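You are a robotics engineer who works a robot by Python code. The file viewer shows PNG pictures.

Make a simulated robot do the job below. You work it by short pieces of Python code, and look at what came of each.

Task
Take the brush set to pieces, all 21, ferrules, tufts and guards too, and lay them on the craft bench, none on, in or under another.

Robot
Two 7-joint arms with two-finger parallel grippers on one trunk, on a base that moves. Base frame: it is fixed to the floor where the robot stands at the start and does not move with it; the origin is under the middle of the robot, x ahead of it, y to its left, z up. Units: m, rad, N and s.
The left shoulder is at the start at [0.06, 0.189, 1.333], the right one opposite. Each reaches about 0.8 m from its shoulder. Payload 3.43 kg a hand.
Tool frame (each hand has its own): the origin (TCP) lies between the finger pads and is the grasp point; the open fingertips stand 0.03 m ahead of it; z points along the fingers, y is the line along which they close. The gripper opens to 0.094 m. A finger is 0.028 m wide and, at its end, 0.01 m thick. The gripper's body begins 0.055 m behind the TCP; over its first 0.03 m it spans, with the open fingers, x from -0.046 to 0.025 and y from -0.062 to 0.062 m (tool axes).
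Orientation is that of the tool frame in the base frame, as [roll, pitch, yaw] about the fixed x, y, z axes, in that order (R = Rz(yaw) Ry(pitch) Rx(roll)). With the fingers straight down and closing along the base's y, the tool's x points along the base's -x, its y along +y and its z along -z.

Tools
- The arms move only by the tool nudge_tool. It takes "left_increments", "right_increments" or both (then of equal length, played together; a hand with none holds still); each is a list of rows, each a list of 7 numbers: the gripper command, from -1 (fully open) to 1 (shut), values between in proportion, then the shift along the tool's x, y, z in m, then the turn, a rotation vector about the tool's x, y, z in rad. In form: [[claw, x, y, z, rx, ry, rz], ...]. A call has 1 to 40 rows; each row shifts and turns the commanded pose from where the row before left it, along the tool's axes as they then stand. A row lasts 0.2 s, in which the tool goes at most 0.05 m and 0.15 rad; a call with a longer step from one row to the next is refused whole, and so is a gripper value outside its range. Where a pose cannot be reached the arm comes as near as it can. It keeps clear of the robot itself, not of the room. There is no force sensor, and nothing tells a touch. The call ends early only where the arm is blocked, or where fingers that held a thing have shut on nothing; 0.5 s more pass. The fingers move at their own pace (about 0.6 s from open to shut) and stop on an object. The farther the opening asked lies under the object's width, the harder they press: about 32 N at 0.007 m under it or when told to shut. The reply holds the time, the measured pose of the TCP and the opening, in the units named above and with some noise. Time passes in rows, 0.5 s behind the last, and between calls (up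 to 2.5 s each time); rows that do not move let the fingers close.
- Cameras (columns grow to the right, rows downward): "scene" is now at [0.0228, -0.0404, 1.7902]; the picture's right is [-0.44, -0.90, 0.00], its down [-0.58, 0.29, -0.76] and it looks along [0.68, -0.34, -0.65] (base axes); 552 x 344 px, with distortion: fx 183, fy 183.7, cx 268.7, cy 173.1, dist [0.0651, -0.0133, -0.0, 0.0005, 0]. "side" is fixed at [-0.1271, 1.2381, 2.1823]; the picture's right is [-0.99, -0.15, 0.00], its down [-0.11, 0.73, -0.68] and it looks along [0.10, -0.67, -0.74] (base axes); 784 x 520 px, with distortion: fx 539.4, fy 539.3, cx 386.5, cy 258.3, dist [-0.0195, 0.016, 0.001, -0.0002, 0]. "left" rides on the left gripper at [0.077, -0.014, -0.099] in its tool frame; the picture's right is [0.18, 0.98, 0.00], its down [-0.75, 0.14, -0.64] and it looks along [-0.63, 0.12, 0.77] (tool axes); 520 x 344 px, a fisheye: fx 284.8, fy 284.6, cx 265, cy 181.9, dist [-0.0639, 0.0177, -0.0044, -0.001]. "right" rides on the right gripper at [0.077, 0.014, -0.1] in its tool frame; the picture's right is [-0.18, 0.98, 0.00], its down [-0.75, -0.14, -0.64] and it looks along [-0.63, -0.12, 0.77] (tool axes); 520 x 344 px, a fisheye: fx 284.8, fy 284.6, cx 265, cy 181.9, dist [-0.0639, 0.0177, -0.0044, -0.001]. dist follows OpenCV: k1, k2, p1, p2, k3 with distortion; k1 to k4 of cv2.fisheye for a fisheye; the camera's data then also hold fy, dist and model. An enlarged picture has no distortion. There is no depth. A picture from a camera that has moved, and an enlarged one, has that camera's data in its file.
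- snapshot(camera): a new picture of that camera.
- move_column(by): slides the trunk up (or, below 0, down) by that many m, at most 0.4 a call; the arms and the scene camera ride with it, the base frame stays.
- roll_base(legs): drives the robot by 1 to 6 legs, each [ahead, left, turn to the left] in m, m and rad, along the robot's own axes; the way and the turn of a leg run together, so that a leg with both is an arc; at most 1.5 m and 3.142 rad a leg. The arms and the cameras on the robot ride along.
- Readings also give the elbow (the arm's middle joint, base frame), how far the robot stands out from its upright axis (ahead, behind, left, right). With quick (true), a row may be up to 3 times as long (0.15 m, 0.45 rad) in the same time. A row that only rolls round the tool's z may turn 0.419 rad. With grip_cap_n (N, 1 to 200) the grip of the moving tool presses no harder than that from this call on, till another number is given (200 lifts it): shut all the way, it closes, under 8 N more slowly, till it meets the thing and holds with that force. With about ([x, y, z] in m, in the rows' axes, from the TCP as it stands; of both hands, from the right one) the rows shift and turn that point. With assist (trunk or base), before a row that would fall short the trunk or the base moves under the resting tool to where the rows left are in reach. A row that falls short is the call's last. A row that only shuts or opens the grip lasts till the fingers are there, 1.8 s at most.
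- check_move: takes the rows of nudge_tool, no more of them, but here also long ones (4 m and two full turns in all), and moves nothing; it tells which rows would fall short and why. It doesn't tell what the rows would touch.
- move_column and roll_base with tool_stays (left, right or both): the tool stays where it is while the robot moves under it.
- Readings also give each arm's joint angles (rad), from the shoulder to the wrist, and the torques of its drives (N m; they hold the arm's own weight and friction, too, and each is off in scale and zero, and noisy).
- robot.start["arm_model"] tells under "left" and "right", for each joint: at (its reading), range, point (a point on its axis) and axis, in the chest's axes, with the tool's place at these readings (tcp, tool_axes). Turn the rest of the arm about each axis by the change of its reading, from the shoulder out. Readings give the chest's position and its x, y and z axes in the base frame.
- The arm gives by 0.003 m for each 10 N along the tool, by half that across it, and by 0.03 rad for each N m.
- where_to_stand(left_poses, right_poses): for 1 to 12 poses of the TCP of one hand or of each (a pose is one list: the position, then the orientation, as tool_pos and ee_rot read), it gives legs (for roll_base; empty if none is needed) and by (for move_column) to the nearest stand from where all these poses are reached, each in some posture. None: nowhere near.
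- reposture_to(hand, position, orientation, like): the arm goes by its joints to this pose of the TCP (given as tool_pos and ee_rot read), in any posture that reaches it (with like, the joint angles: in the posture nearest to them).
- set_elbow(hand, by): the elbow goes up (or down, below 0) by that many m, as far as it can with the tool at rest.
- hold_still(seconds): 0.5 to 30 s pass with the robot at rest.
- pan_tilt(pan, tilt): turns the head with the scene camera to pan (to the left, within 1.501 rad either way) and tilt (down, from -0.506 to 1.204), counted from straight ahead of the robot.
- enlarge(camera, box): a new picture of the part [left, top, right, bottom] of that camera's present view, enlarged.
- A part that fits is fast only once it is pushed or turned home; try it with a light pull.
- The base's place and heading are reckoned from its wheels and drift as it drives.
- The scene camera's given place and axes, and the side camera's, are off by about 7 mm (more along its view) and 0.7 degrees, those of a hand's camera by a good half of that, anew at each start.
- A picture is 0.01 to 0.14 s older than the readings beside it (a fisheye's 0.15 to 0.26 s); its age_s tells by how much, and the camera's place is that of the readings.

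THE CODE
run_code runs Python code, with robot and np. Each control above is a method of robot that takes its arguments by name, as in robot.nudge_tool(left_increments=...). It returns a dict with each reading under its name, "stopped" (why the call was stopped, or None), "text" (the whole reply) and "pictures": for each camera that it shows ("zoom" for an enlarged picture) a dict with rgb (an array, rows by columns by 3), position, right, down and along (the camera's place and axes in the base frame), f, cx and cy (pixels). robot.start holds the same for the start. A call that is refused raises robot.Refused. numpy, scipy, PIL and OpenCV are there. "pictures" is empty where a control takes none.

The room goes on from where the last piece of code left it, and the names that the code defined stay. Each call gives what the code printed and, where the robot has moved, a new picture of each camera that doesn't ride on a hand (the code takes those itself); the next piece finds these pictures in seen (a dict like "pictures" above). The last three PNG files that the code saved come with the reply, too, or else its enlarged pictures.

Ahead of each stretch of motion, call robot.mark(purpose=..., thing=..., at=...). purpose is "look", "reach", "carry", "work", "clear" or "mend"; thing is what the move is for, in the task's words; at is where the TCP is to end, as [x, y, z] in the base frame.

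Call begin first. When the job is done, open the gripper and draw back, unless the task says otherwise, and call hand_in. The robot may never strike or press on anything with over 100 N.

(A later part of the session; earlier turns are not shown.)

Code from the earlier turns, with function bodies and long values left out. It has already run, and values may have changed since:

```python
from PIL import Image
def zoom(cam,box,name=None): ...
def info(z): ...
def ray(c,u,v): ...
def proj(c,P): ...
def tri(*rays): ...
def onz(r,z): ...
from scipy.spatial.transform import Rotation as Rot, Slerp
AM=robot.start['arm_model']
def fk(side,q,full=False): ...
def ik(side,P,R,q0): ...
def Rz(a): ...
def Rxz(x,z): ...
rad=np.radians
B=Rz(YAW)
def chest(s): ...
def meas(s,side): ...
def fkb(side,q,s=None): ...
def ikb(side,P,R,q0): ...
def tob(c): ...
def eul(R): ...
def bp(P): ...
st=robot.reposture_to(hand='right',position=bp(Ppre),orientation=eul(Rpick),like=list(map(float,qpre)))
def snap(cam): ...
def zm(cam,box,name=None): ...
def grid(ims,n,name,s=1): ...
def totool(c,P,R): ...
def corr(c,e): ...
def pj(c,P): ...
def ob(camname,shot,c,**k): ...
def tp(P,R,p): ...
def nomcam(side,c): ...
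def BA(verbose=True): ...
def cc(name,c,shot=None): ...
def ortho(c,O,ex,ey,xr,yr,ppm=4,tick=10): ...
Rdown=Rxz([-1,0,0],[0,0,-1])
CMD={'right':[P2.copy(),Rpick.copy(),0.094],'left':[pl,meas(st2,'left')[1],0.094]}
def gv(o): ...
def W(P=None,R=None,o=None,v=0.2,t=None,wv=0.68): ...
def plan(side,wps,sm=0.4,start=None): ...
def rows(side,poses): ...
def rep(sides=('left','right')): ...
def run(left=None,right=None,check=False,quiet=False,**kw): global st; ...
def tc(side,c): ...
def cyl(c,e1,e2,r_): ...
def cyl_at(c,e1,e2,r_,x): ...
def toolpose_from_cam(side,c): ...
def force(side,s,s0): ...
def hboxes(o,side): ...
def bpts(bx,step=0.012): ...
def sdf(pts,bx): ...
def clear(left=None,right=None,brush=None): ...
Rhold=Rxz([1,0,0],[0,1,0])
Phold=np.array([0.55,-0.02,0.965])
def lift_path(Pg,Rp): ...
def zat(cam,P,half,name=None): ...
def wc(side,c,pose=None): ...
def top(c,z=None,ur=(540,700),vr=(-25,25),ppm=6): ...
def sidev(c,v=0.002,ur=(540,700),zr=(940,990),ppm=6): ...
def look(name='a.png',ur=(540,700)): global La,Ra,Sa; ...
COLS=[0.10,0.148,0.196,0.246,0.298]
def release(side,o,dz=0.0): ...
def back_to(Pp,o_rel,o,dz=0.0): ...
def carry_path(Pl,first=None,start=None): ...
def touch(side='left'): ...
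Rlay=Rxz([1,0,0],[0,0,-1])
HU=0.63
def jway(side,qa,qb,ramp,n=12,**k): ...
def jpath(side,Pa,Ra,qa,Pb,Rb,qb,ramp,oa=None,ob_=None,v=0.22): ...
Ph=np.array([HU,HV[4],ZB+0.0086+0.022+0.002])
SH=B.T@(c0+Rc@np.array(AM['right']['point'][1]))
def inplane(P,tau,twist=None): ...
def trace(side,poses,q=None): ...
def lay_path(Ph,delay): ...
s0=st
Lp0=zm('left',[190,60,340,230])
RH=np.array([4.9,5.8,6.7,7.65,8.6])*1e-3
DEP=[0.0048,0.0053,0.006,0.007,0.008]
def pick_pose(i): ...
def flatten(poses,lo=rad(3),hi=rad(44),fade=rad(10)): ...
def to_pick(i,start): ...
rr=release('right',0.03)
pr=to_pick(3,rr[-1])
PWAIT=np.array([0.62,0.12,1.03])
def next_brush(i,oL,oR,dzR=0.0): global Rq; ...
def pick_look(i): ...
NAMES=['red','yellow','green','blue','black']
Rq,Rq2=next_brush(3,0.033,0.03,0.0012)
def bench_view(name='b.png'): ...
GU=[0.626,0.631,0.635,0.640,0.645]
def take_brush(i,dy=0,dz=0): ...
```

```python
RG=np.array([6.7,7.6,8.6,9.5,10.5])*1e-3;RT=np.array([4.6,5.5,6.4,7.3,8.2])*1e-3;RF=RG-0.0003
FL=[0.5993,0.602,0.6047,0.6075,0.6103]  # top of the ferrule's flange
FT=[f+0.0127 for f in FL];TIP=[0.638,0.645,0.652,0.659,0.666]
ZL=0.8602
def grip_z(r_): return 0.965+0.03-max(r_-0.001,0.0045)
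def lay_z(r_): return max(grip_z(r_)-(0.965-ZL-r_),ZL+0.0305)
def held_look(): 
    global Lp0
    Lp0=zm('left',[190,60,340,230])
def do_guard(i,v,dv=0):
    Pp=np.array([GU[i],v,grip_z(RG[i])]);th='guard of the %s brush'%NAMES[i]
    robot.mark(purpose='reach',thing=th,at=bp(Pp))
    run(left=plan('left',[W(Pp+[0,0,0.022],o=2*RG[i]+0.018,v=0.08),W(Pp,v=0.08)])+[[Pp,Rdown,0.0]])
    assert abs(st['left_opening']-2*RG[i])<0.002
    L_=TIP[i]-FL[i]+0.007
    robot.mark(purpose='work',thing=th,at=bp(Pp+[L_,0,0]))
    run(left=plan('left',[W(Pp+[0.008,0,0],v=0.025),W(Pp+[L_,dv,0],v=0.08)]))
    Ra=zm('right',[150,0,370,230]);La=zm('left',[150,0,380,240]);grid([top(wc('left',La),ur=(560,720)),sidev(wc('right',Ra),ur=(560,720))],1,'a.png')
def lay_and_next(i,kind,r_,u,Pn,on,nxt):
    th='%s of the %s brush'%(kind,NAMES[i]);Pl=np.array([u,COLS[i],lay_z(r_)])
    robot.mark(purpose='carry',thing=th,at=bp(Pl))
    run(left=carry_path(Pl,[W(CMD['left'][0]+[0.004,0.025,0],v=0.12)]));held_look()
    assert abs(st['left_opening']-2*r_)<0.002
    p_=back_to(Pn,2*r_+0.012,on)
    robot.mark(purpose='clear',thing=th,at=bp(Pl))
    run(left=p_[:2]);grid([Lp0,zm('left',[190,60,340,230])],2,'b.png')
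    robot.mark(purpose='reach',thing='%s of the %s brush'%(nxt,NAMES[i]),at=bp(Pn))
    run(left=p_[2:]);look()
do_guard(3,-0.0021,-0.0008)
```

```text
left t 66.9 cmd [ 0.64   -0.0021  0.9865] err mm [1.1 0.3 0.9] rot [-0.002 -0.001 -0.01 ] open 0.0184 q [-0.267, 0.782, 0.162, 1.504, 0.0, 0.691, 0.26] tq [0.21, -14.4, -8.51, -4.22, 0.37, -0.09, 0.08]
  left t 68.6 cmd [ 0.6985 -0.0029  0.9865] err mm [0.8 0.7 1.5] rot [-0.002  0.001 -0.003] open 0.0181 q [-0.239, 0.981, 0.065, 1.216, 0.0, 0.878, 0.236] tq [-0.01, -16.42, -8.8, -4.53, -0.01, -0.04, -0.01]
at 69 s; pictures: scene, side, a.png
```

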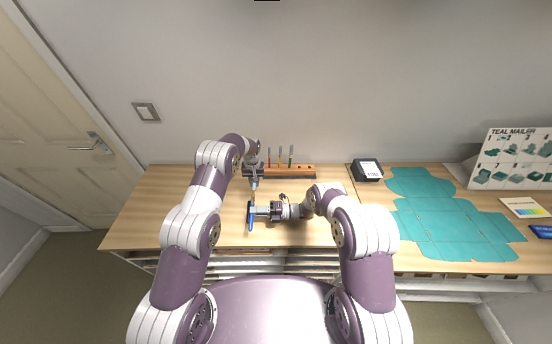

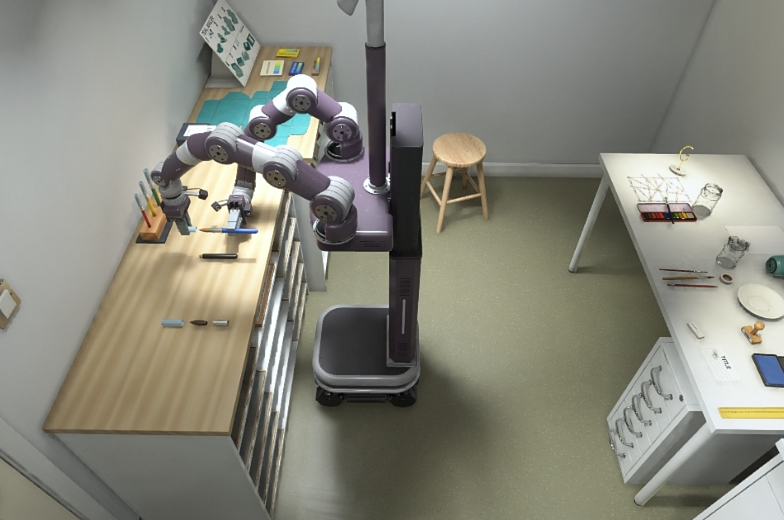

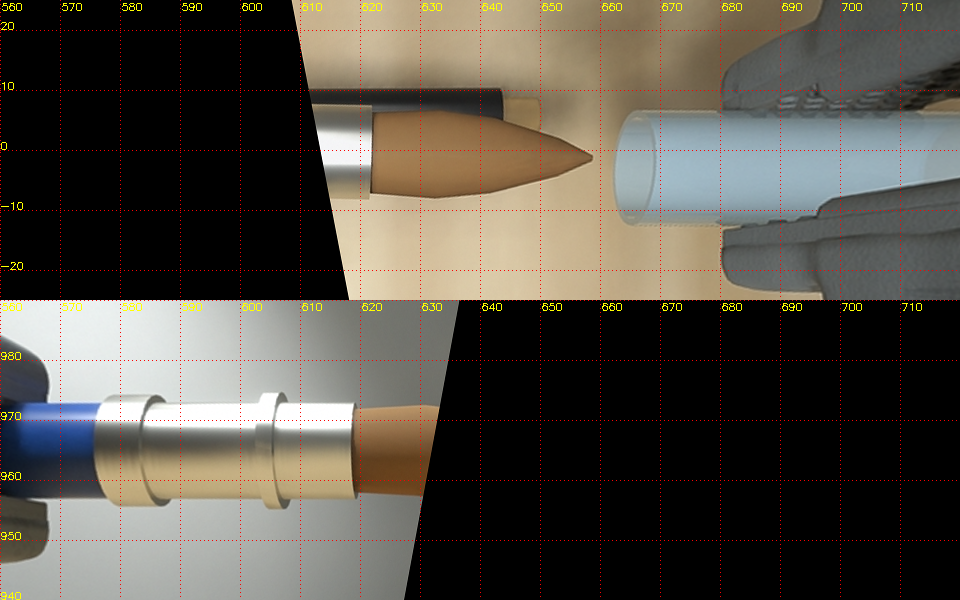

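```python
i=3
lay_and_next(i,'guard',RG[i],0.69,np.array([FT[i]+0.018,-0.0005,grip_z(RT[i])]),0.034,'tuft')
```

```text
left t 71.4 cmd [0.69   0.246  0.8912] err mm [1.3 1.2 0.2] rot [-0.002  0.001 -0.003] open 0.0181 q [0.251, 1.141, 0.145, 1.141, 0.0, 0.714, -0.255] tq [-0.44, -16.03, -8.11, -3.67, 0.09, -0.01, 0.0]
  left t 72.1 cmd [0.69   0.246  0.8912] err mm [ 1.4  0.7 -0.1] rot [-0.002  0.001 -0.005] open 0.0311 q [0.25, 1.141, 0.145, 1.14, 0.0, 0.716, -0.253] tq [0.17, -16.38, -8.65, -4.23, 0.03, 0.0, -0.03]
  left t 75.0 cmd [ 0.6382 -0.0005  0.9887] err mm [1.4 0.5 0.1] rot [-0.002  0.001 -0.003] open 0.034 q [-0.265, 0.744, 0.225, 1.475, 0.002, 0.698, 0.262] tq [0.16, -14.63, -8.34, -3.84, 0.07, -0.08, -0.06]
at 75 s; pictures: scene, side, b.png, c.png, a.png
```

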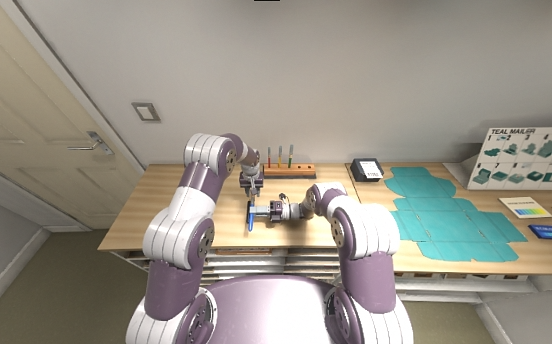

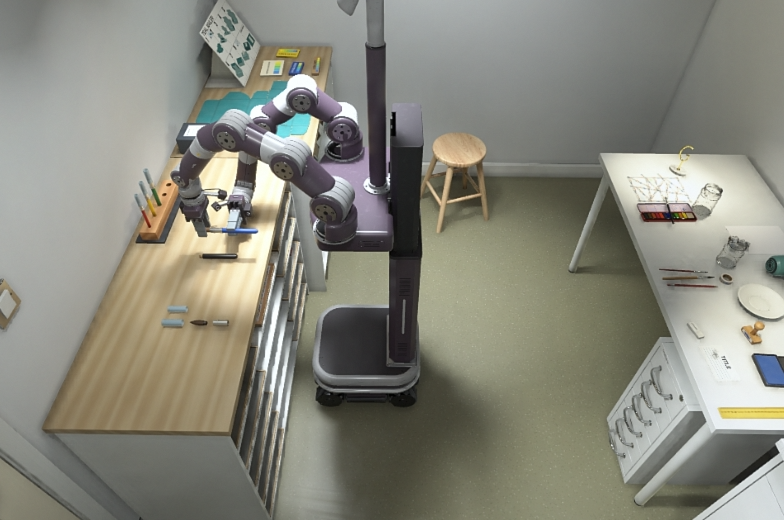

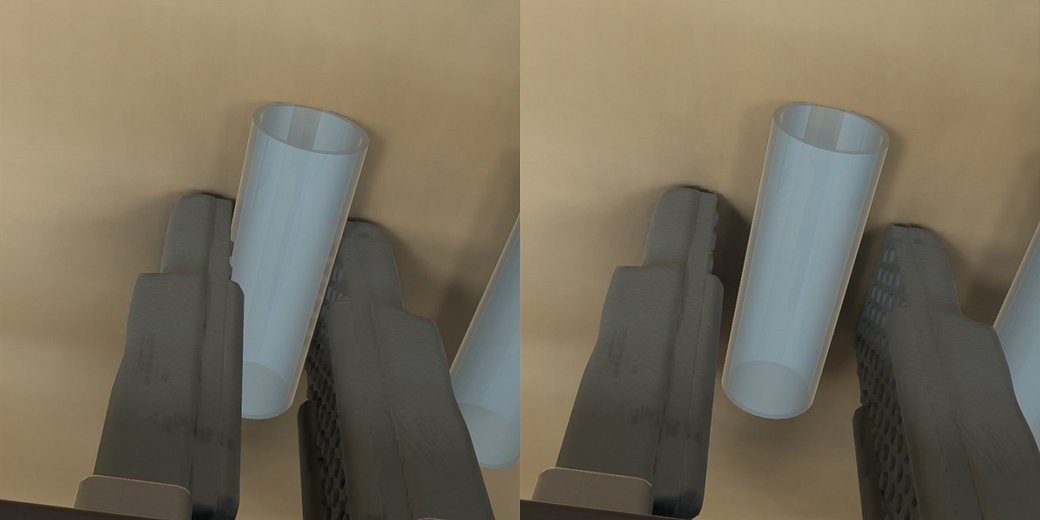

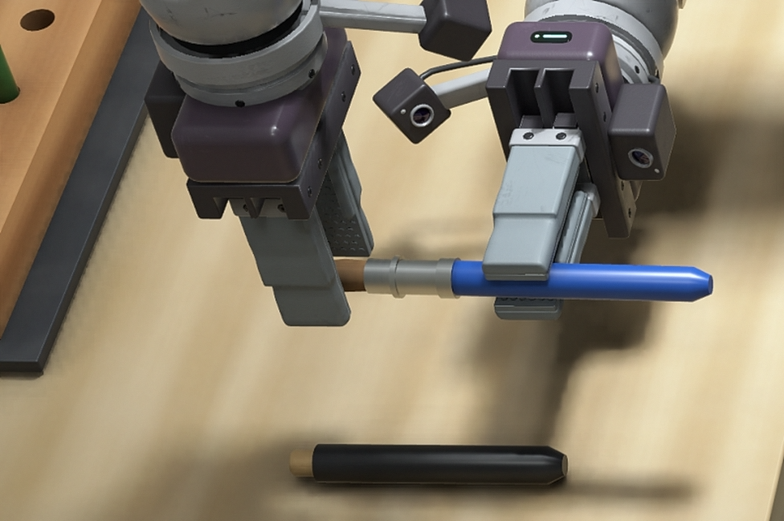

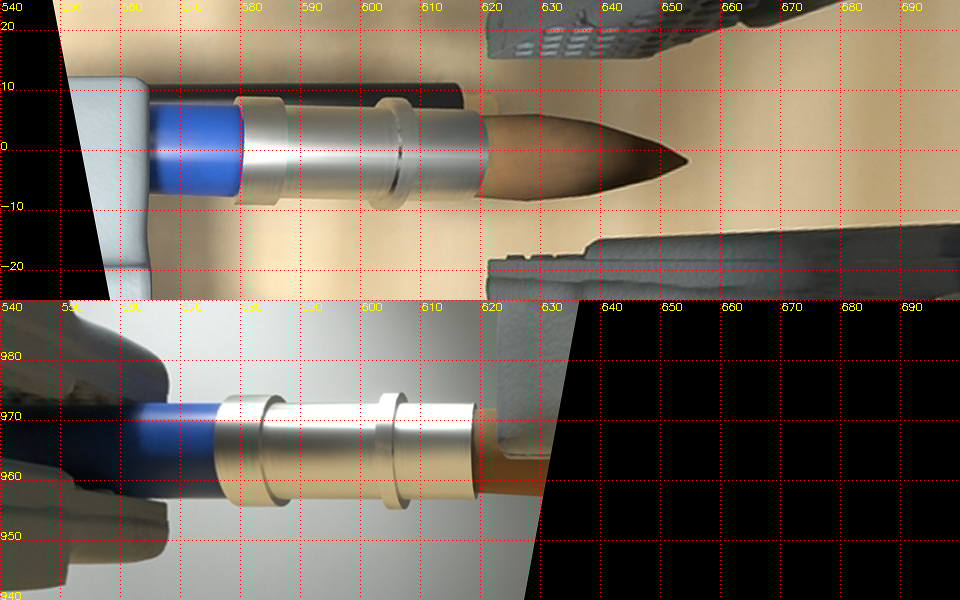

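```python
def pull(i,kind,r_,d=(0,0,0),L_=0.018):
    Pp=CMD['left'][0]+d;o=CMD['left'][2]
    run(left=([[Pp,Rdown,o-0.006]] if np.any(d) else [])+[[Pp,Rdown,0.0]])
    assert abs(st['left_opening']-2*r_)<0.002
    robot.mark(purpose='work',thing='%s of the %s brush'%(kind,NAMES[i]),at=bp(Pp+[L_,0,0]))
    run(left=plan('left',[W(Pp+[L_,0,0],v=0.025)],sm=0.2));look()
pull(i,'tuft',RT[i],(-0.0005,0.0005,-0.0008))
```

```text
left t 76.4 cmd [0.6377 0.     0.9879] err mm [1.2 0.8 1. ] rot [-0.002 -0.003 -0.003] open 0.0137 q [-0.265, 0.738, 0.229, 1.482, 0.0, 0.688, 0.262] tq [-0.09, -14.52, -8.35, -3.99, 0.01, -0.14, 0.04]
  left t 77.6 cmd [0.6557 0.     0.9879] err mm [1.7 0.3 0.7] rot [ 0.001 -0.    -0.004] open 0.0137 q [-0.255, 0.794, 0.199, 1.403, 0.0, 0.742, 0.251] tq [0.15, -15.04, -8.24, -4.07, -0.01, -0.08, -0.01]
at 78 s; pictures: scene, side, c.png, a.png
```

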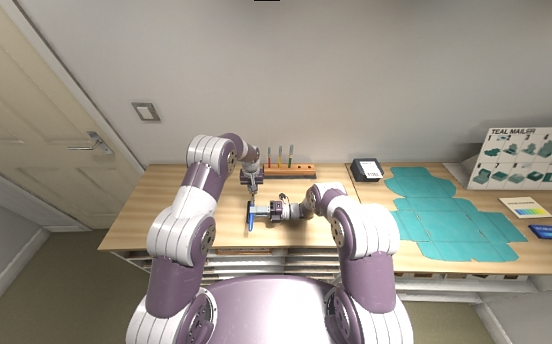

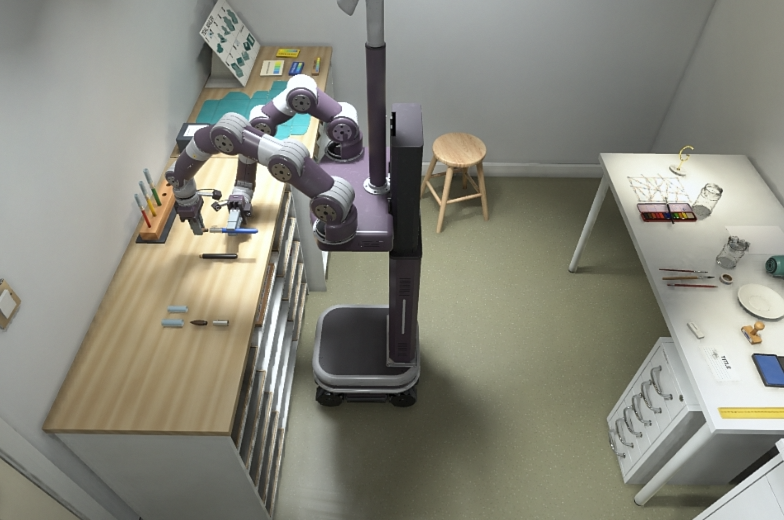

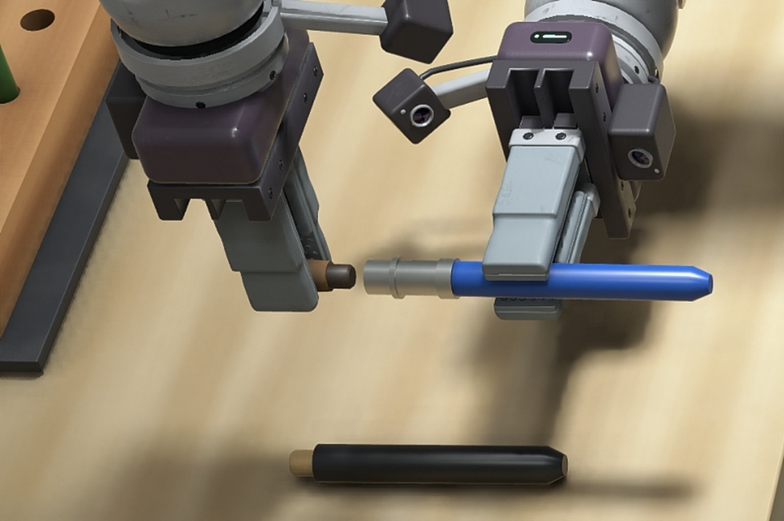

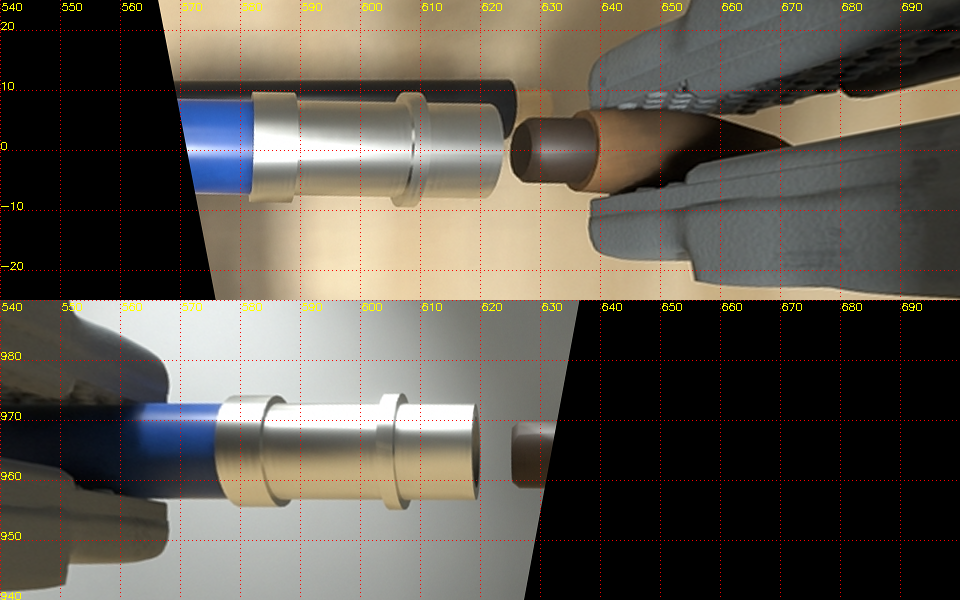

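```python
FU=[0.592,0.593,0.594,0.5955,0.598]
lay_and_next(i,'tuft',RT[i],0.614,np.array([FU[i],0.001,grip_z(RF[i])-0.0006]),0.038,'ferrule')
Image.open('a.png').save('d.png')
pull(i,'ferrule',RF[i])
grid([np.array(Image.open('d.png')),np.array(Image.open('a.png'))],1,'a.png');Image.open('b.png').save('b.png')
```

```text
left t 80.6 cmd [0.614  0.246  0.8912] err mm [ 1.1  0.7 -0.3] rot [-0.001 -0.001 -0.004] open 0.0137 q [0.293, 0.881, 0.346, 1.45, 0.003, 0.463, -0.298] tq [0.15, -14.63, -7.9, -3.15, 0.04, 0.04, -0.03]
  left t 81.3 cmd [0.614  0.246  0.8912] err mm [0.6 1.6 0.7] rot [-0.001  0.    -0.004] open 0.0265 q [0.295, 0.883, 0.344, 1.449, 0.005, 0.464, -0.3] tq [0.25, -14.3, -7.94, -3.28, 0.0, -0.01, -0.02]
  left t 84.3 cmd [0.5955 0.001  0.9862] err mm [ 0.6 -0.6  0.4] rot [-0.003  0.003 -0.001] open 0.0367 q [-0.286, 0.604, 0.332, 1.618, 0.007, 0.588, 0.279] tq [0.31, -13.25, -7.79, -3.74, 0.04, -0.08, -0.05]
  left t 85.6 cmd [0.5955 0.001  0.9862] err mm [1.1 1.8 0. ] rot [-0.006  0.004 -0.005] open 0.0176 q [-0.286, 0.602, 0.333, 1.621, 0.009, 0.585, 0.274] tq [1.03, -12.98, -8.38, -4.33, 0.01, -0.1, 0.02]
  left t 86.9 cmd [0.6135 0.001  0.9862] err mm [0.2 0.2 0.8] rot [-0.004  0.004 -0.003] open 0.0175 q [-0.276, 0.653, 0.305, 1.548, 0.005, 0.634, 0.269] tq [0.08, -13.76, -7.99, -3.57, -0.03, -0.07, -0.03]
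at 87 s; pictures: scene, side, c.png, a.png, b.png
```

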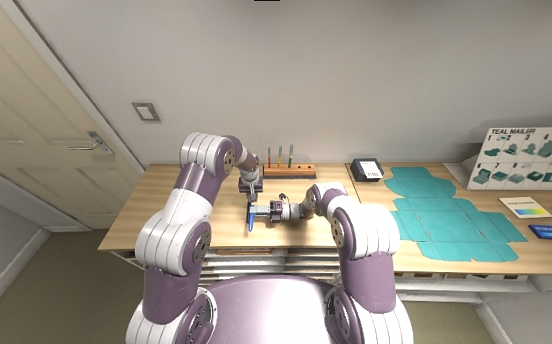

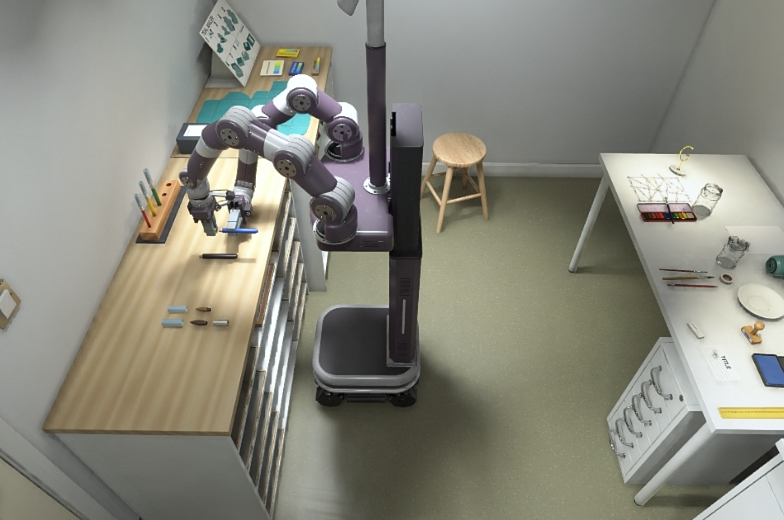

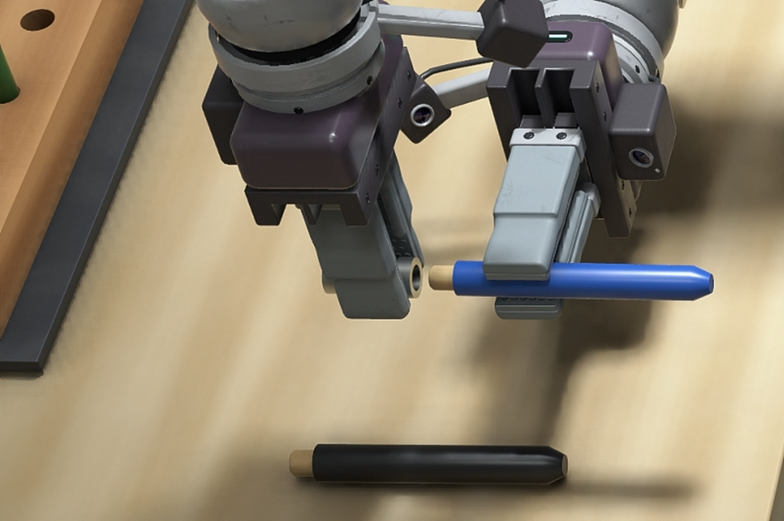

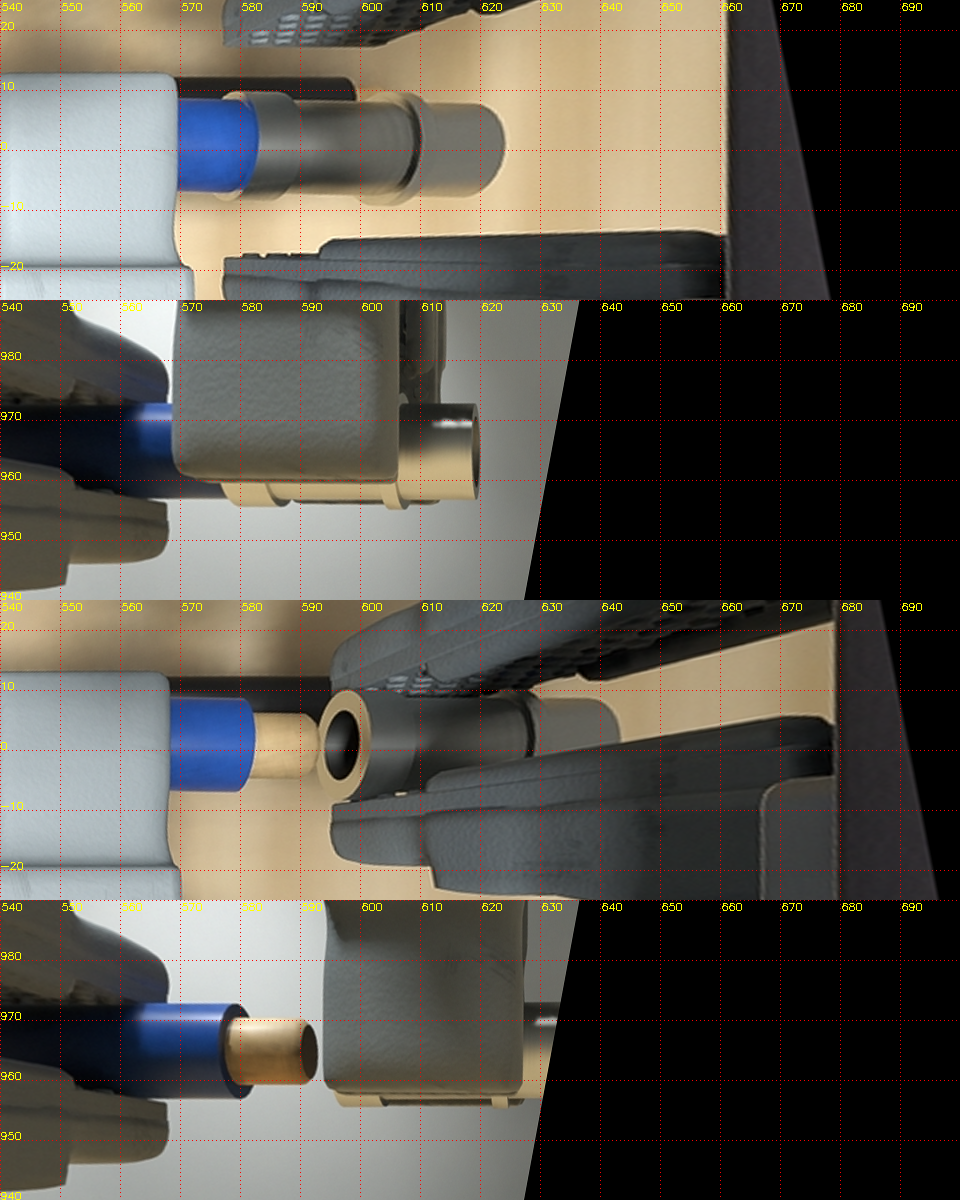

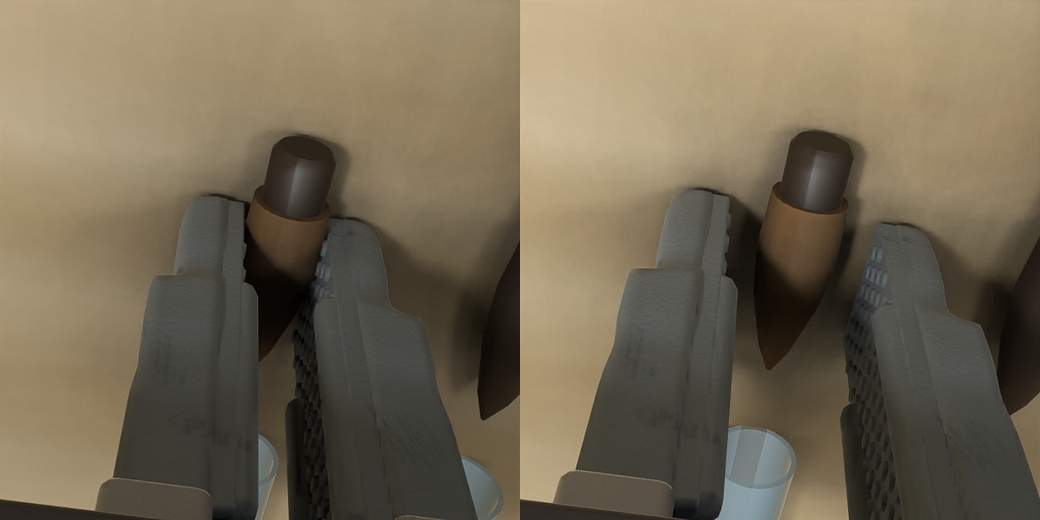

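```python
HV=[-0.148,-0.107,-0.065,-0.021,0.03]
def lay_both(i,zh=0.8903):
    Ph=np.array([HU,HV[i],zh]);Pl=np.array([0.538,COLS[i],lay_z(RF[i])-0.0003])
    pr=flatten(lay_path(Ph,0.5),hi=rad(34));pl_=carry_path(Pl,[W(CMD['left'][0]+[0.006,0.025,0],v=0.11)])
    clear(pl_,pr,0.042)
    t_=robot.check_move(right_increments=rows('right',pr))['text'];assert 'every row' in t_,t_
    robot.mark(purpose='carry',thing='ferrule and handle of the %s brush'%NAMES[i],at=bp(Ph))
    run(left=pl_,right=pr)
    assert abs(st['right_opening']-2*RH[i])<0.002 and abs(st['left_opening']-2*RF[i])<0.002
lay_both(3)
DEP=[0.0042,0.0047,0.0053,0.007,0.008];INRACK=[0,1]
Rq,Rq2=next_brush(2,0.031,0.028)
```

```text
H-env [162 162 162 165 171 180 189 190 193 195 199 204 200 193 176 155 137 122 113 112 112 112 112]
H-bench [41 41 41 46 52 58 65 72 75 75 75 76 76 73 66 58 48 37 27 18  9  2  0]
H-P [ 28  37  33  49  66  93 120 144 162 169 170 168 159 156 153 150 147 143 140 139 139 139 139]
brush-env [234 234 234 231 227 220 214 208 203 198 194 190 186 178 166 155 147 141 138 137 137 137 137]
brush-bench [95 95 94 91 85 78 71 65 59 53 48 44 40 39 38 36 33 30 24 16  7  0 -2]
brush-P [  9  10  12  48  72  98 122 143 159 166 168 173 178 183 187 191 195 197 199 201 204 206 206]
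Traceback (most recent call last):
  File "code38", line 11, in <module>
    lay_both(3)
    ~~~~~~~~^^^
  File "code38", line 7, in lay_both
    t_=robot.check_move(right_increments=rows('right',pr))['text'];assert 'every row' in t_,t_
                                                                          ^^^^^^^^^^^^^^^^^
AssertionError: right hand would fall short: row 15, 16, 17, 18, 19, 20, 21, 22 (row 15: the arm would meet the other arm; short by 0.01 m and 0.122 rad; no clear posture reaches the last pose from here; it does with the base 0.071 m ahead and 0.071 to the left; it does with the tool turned by [0.524, 0.07, 0.0] rad about the base axes; with assist the robot looks for a place from which the rows are in reach)
at 87 s; pictures: scene, side
```

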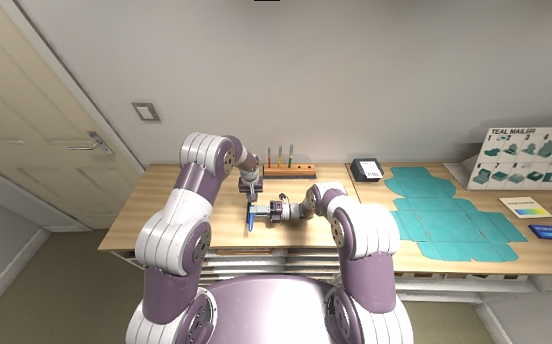

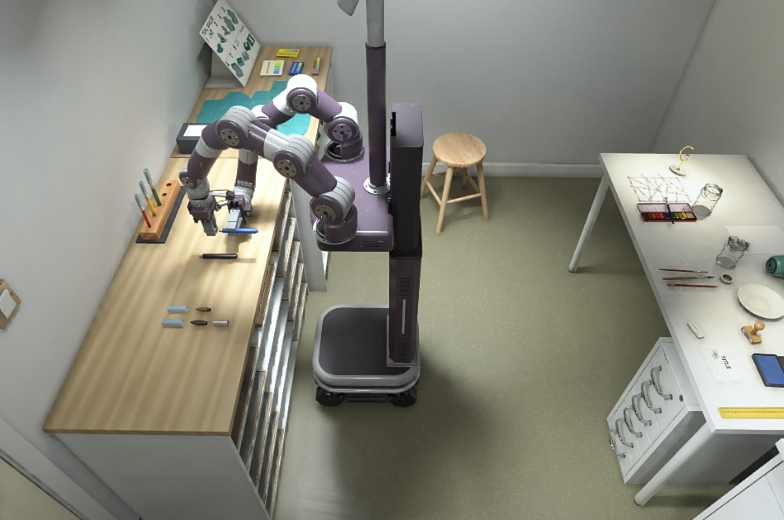

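```python
def ok(left,right):
    n=max(len(left),len(right))
    t_=robot.check_move(left_increments=rows('left',left+[left[-1]]*(n-len(left))),right_increments=rows('right',right+[right[-1]]*(n-len(right))))['text'];assert 'every row' in t_,t_
def lay_both(i,zh=0.8903):
    Ph=np.array([HU,HV[i],zh]);Pl=np.array([0.538,COLS[i],lay_z(RF[i])-0.0003])
    pr=flatten(lay_path(Ph,0.5),hi=rad(34));pl_=carry_path(Pl,[W(CMD['left'][0]+[0.006,0.025,0],v=0.11)])
    clear(pl_,pr,0.042);ok(pl_,pr)
    robot.mark(purpose='carry',thing='ferrule and handle of the %s brush'%NAMES[i],at=bp(Ph))
    run(left=pl_,right=pr)
    assert abs(st['right_opening']-2*RH[i])<0.002 and abs(st['left_opening']-2*RF[i])<0.002
lay_both(3)
DEP=[0.0042,0.0047,0.0053,0.007,0.008];INRACK=[0,1]
Rq,Rq2=next_brush(2,0.031,0.028)
```

```text
H-env [162 162 162 165 171 180 189 190 193 195 199 204 200 193 176 155 137 122 113 112 112 112 112]
H-bench [41 41 41 46 52 58 65 72 75 75 75 76 76 73 66 58 48 37 27 18  9  2  0]
H-P [ 28  37  33  49  66  93 120 144 162 169 170 168 159 156 153 150 147 143 140 139 139 139 139]
brush-env [234 234 234 231 227 220 214 208 203 198 194 190 186 178 166 155 147 141 138 137 137 137 137]
brush-bench [95 95 94 91 85 78 71 65 59 53 48 44 40 39 38 36 33 30 24 16  7  0 -2]
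brush-P [  9  10  12  48  72  98 122 143 159 166 168 173 178 183 187 191 195 197 199 201 204 206 206]
  left t 92.8 cmd [0.538  0.246  0.8909] err mm [ 0.7  0.9 -0.6] rot [-0.006  0.004 -0.003] open 0.0175 q [0.354, 0.728, 0.456, 1.714, 0.012, 0.246, -0.368] tq [0.11, -12.79, -6.93, -2.27, -0.07, -0.05, 0.04]
  right t 92.8 cmd [ 0.63   -0.021   0.8903] err mm [0.1 1.9 1.7] rot [0.002 0.001 0.001] open 0.0143 q [-0.499, 0.949, 0.517, 0.962, 0.005, 0.71, -2.649] tq [-0.35, -15.02, -9.78, -3.41, 0.05, -0.16, -0.02]
H-env [112 112 112 113 117 120 121 112 103  93  82  68  55  44  37  35  34  28  18  15]
H-bench [ 5 18 31 41 50 58 63 67 72 75 77 75 67 57 49 43 42 41 40 40]
H-P [139 140 144 150 153 157 163 170 177 185 195 204 217 236 258 270 271 269 268 267]
  left t 94.2 cmd [0.538  0.246  0.8909] err mm [ 2.4  0.3 -0.4] rot [-0.006  0.004 -0.003] open 0.0313 q [0.353, 0.728, 0.457, 1.714, 0.014, 0.246, -0.368] tq [0.13, -12.96, -6.91, -2.06, 0.02, -0.02, -0.02]
  right t 94.2 cmd [ 0.63   -0.021   0.8903] err mm [0.9 0.7 0.1] rot [0.002 0.003 0.001] open 0.0287 q [-0.496, 0.955, 0.515, 0.958, 0.005, 0.714, -2.653] tq [-0.26, -16.53, -10.33, -3.47, 0.03, 0.0, 0.0]
  left t 99.3 cmd [0.62 0.12 1.03] err mm [ 1.6  1.3 -0.6] rot [-0.001  0.003 -0.003] open 0.0404 q [0.0, 0.602, 0.164, 1.686, 0.0, 0.689, -0.003] tq [-0.05, -12.98, -7.85, -3.91, 0.0, -0.01, 0.02]
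  right t 99.3 cmd [ 0.8384 -0.199   0.955 ] err mm [-0.6  1.3 -0.2] rot [ 0.004  0.    -0.   ] open 0.0343 q [0.075, 1.203, 0.984, 0.243, -0.677, -0.984, -2.717] tq [-0.48, -16.89, -9.32, -4.26, 0.44, -1.05, 0.02]
at 99 s; pictures: scene, side, b.png, a.png, c.png
```

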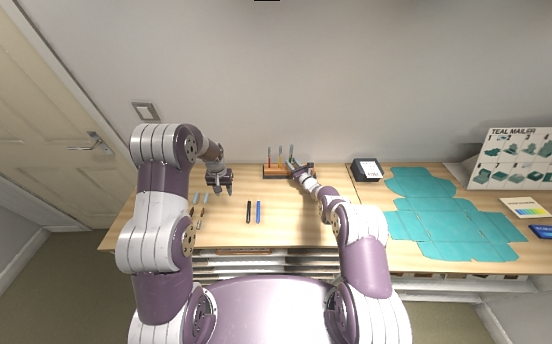

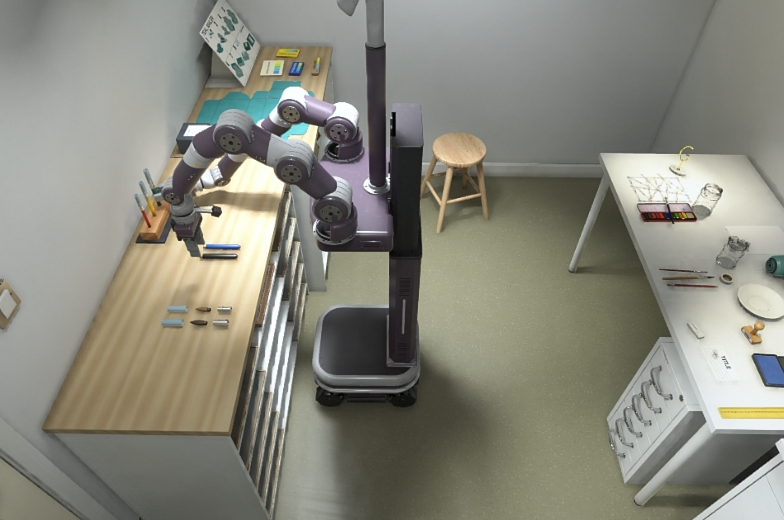

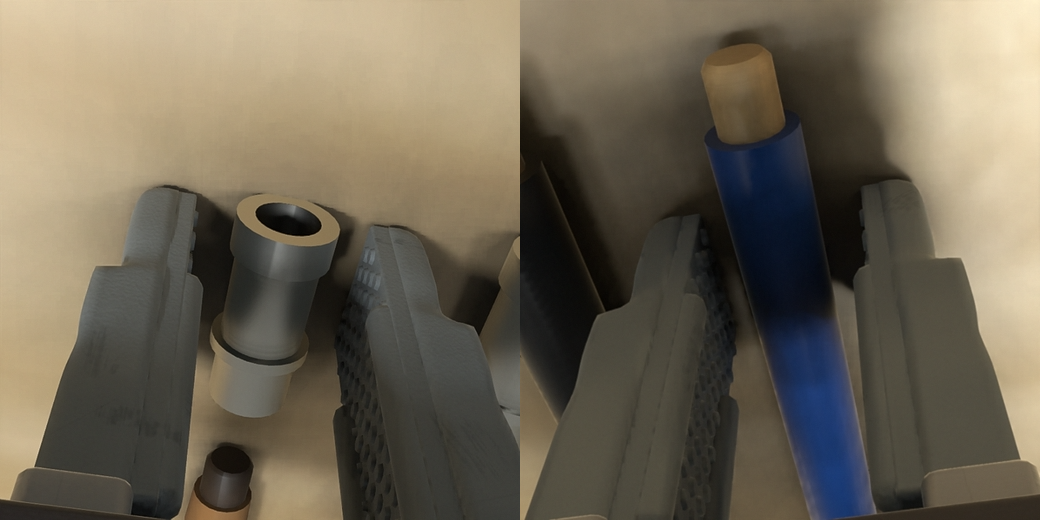

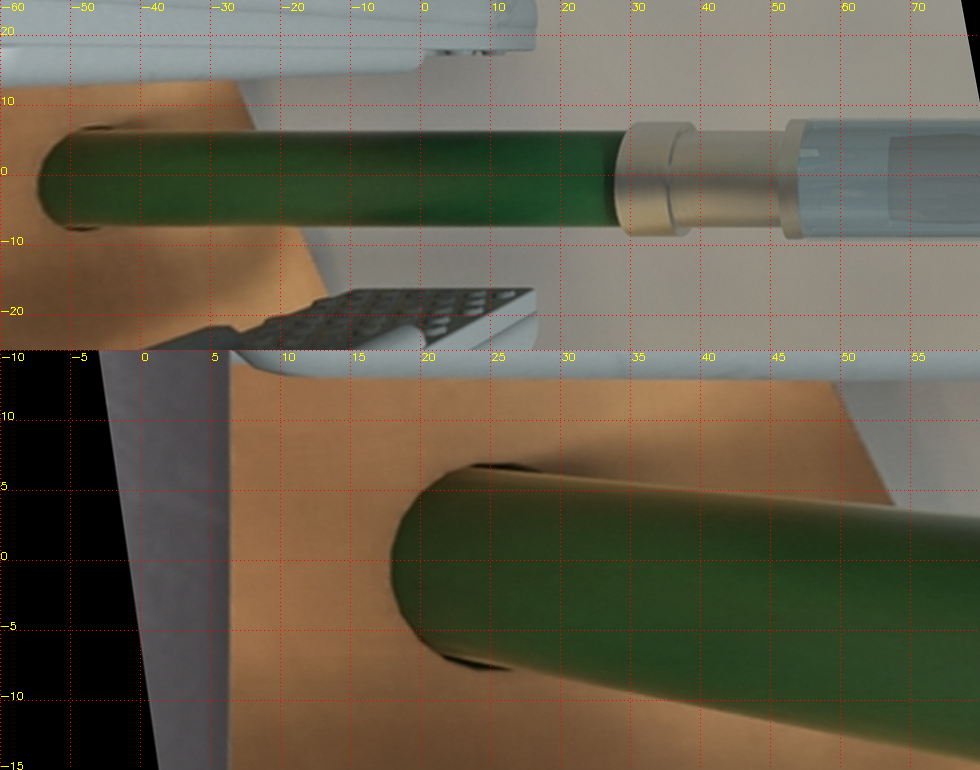

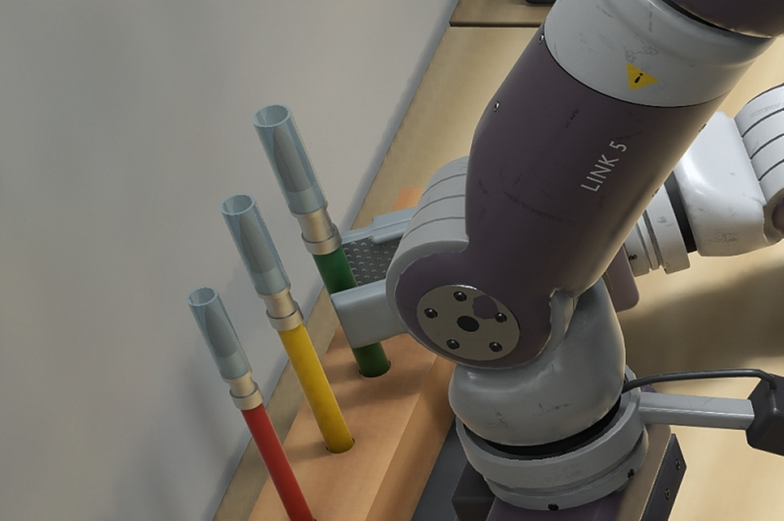

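```python
i=2;DEP[2]=0.0068
take_brush(2,-0.0005,0.0012)
```

```text
right t 100.4 cmd [ 0.8392 -0.198   0.955 ] err mm [ 0.   0.3 -0.1] rot [-0.     0.004  0.002] open 0.0125 q [0.073, 1.204, 0.979, 0.243, -0.679, -0.977, -2.717] tq [-0.21, -17.18, -9.27, -4.53, 0.43, -1.22, -0.02]
H-env [ 14  15  20  26  26  24  36  56  67  79  97 116 137 150 148 149 154 158 157 160 162 162 162 162]
H-bench [41 45 53 67 82 93 96 96 92 87 82 77 72 67 62 58 53 49 45 42 41 41 41 41]
H-P [266 265 262 257 253 247 240 235 227 217 198 182 167 154 140 125 102  76  55  51  54  54  56  56]
brush-env [-22 -23 -24 -11   5  14  19  48  56  57  57  62  73  87 100 116 133 153 163 170 174 174 174 174]
brush-bench [11 15 23 37 52 62 65 65 63 61 60 61 62 65 68 72 77 83 89 93 95 95 95 95]
brush-P [298 298 296 295 294 290 280 264 244 224 206 187 170 155 142 127 105  77  48  26  22  22  22  23]
  left t 105.6 cmd [0.635  0.0032 1.026 ] err mm [ 1.6 -2.   0.6] rot [ 0.002  0.003 -0.003] open 0.0404 q [-0.262, 0.689, 0.164, 1.529, -0.002, 0.761, 0.26] tq [0.41, -14.09, -8.16, -4.48, 0.08, -0.02, -0.04]
  right t 105.6 cmd [ 0.55  -0.02   0.965] err mm [-0.6  0.3  0.5] rot [ 0.001 -0.001 -0.001] open 0.0125 q [-0.091, 0.829, 1.14, 0.906, -1.484, -1.548, -1.311] tq [-0.37, -13.31, -7.55, -1.84, 0.36, -1.2, -0.02]
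at 106 s; pictures: scene, side, c.png, a.png
```

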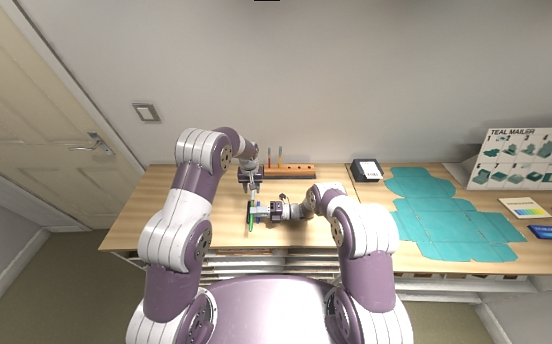

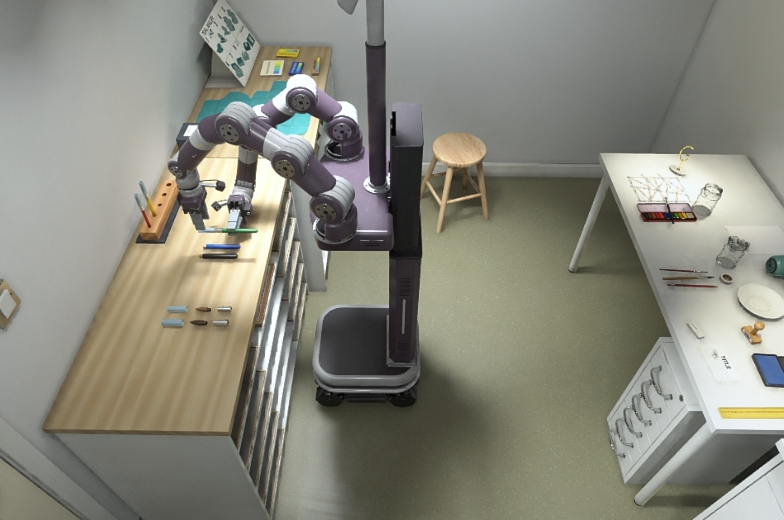

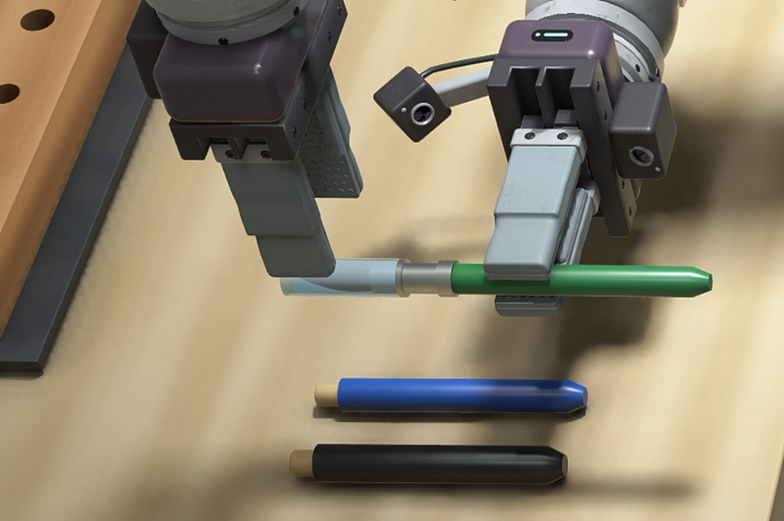

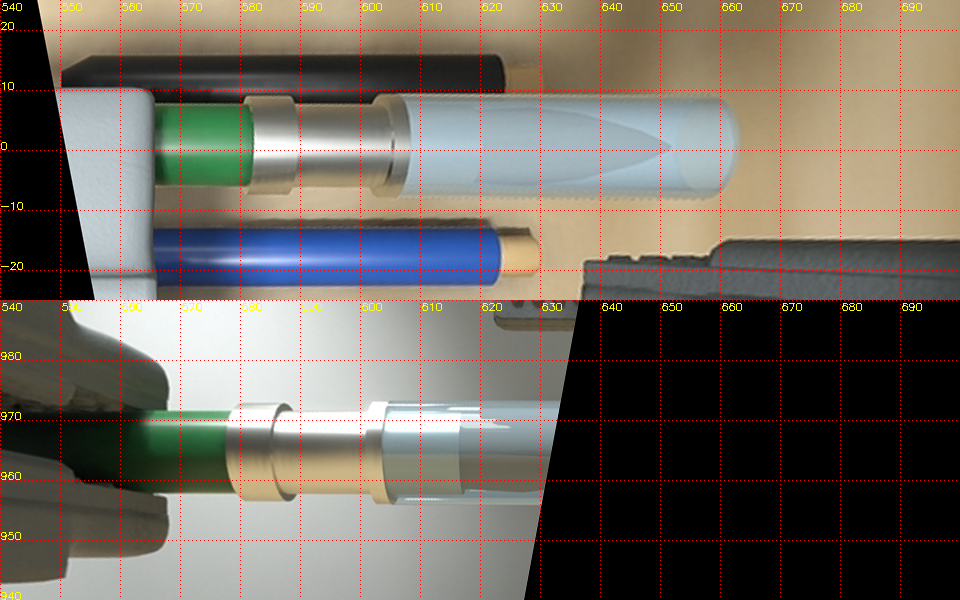

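```python
ZA=0.9643
def grip_z(r_): return ZA+0.03-max(r_-0.001,0.0045)
def lay_z(r_): return max(grip_z(r_)-(ZA-ZL-r_),ZL+0.0305)
do_guard(2,0.002)
Image.open('a.png').save('d.png')
# the ferrule must still be on the handle: compare the right camera's view of it
lay_and_next(i,'guard',RG[i],0.69,np.array([FT[i]+0.0175,0.0022,grip_z(RT[i])]),0.032,'tuft')
grid([np.array(Image.open('d.png')),np.array(Image.open('a.png'))],1,'a.png');Image.open('b.png').save('b.png')
```

```text
left t 108.0 cmd [0.635  0.002  0.9867] err mm [ 0.8 -1.1 -0.6] rot [ 0.002  0.003 -0.003] open 0.0162 q [-0.264, 0.761, 0.199, 1.506, -0.002, 0.677, 0.262] tq [0.45, -13.85, -8.57, -4.29, 0.06, 0.11, -0.05]
  left t 109.8 cmd [0.6893 0.002  0.9867] err mm [ 2.3 -0.5  1.3] rot [ 0.002  0.003 -0.003] open 0.0162 q [-0.236, 0.937, 0.11, 1.253, -0.002, 0.843, 0.236] tq [-0.11, -16.2, -8.69, -4.36, 0.01, -0.09, -0.04]
  left t 113.2 cmd [0.69   0.196  0.8912] err mm [ 1.5 -0.4 -0.8] rot [-0.004  0.001 -0.005] open 0.0162 q [0.152, 1.103, 0.185, 1.18, 0.003, 0.674, -0.157] tq [-0.19, -15.75, -8.82, -4.38, 0.0, 0.02, 0.01]
  left t 113.9 cmd [0.69   0.196  0.8912] err mm [ 1.1 -0.3  0.5] rot [-0.004  0.001 -0.005] open 0.0294 q [0.152, 1.105, 0.185, 1.178, 0.003, 0.675, -0.157] tq [0.09, -16.21, -8.68, -4.05, 0.02, 0.0, -0.02]
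  left t 117.2 cmd [0.6349 0.0022 0.9889] err mm [ 1.1 -0.5  0.5] rot [ 0.001 -0.003 -0.001] open 0.0324 q [-0.262, 0.728, 0.248, 1.485, -0.002, 0.675, 0.262] tq [0.27, -14.29, -8.1, -3.91, 0.01, -0.03, -0.06]
at 117 s; pictures: scene, side, c.png, a.png, b.png
```

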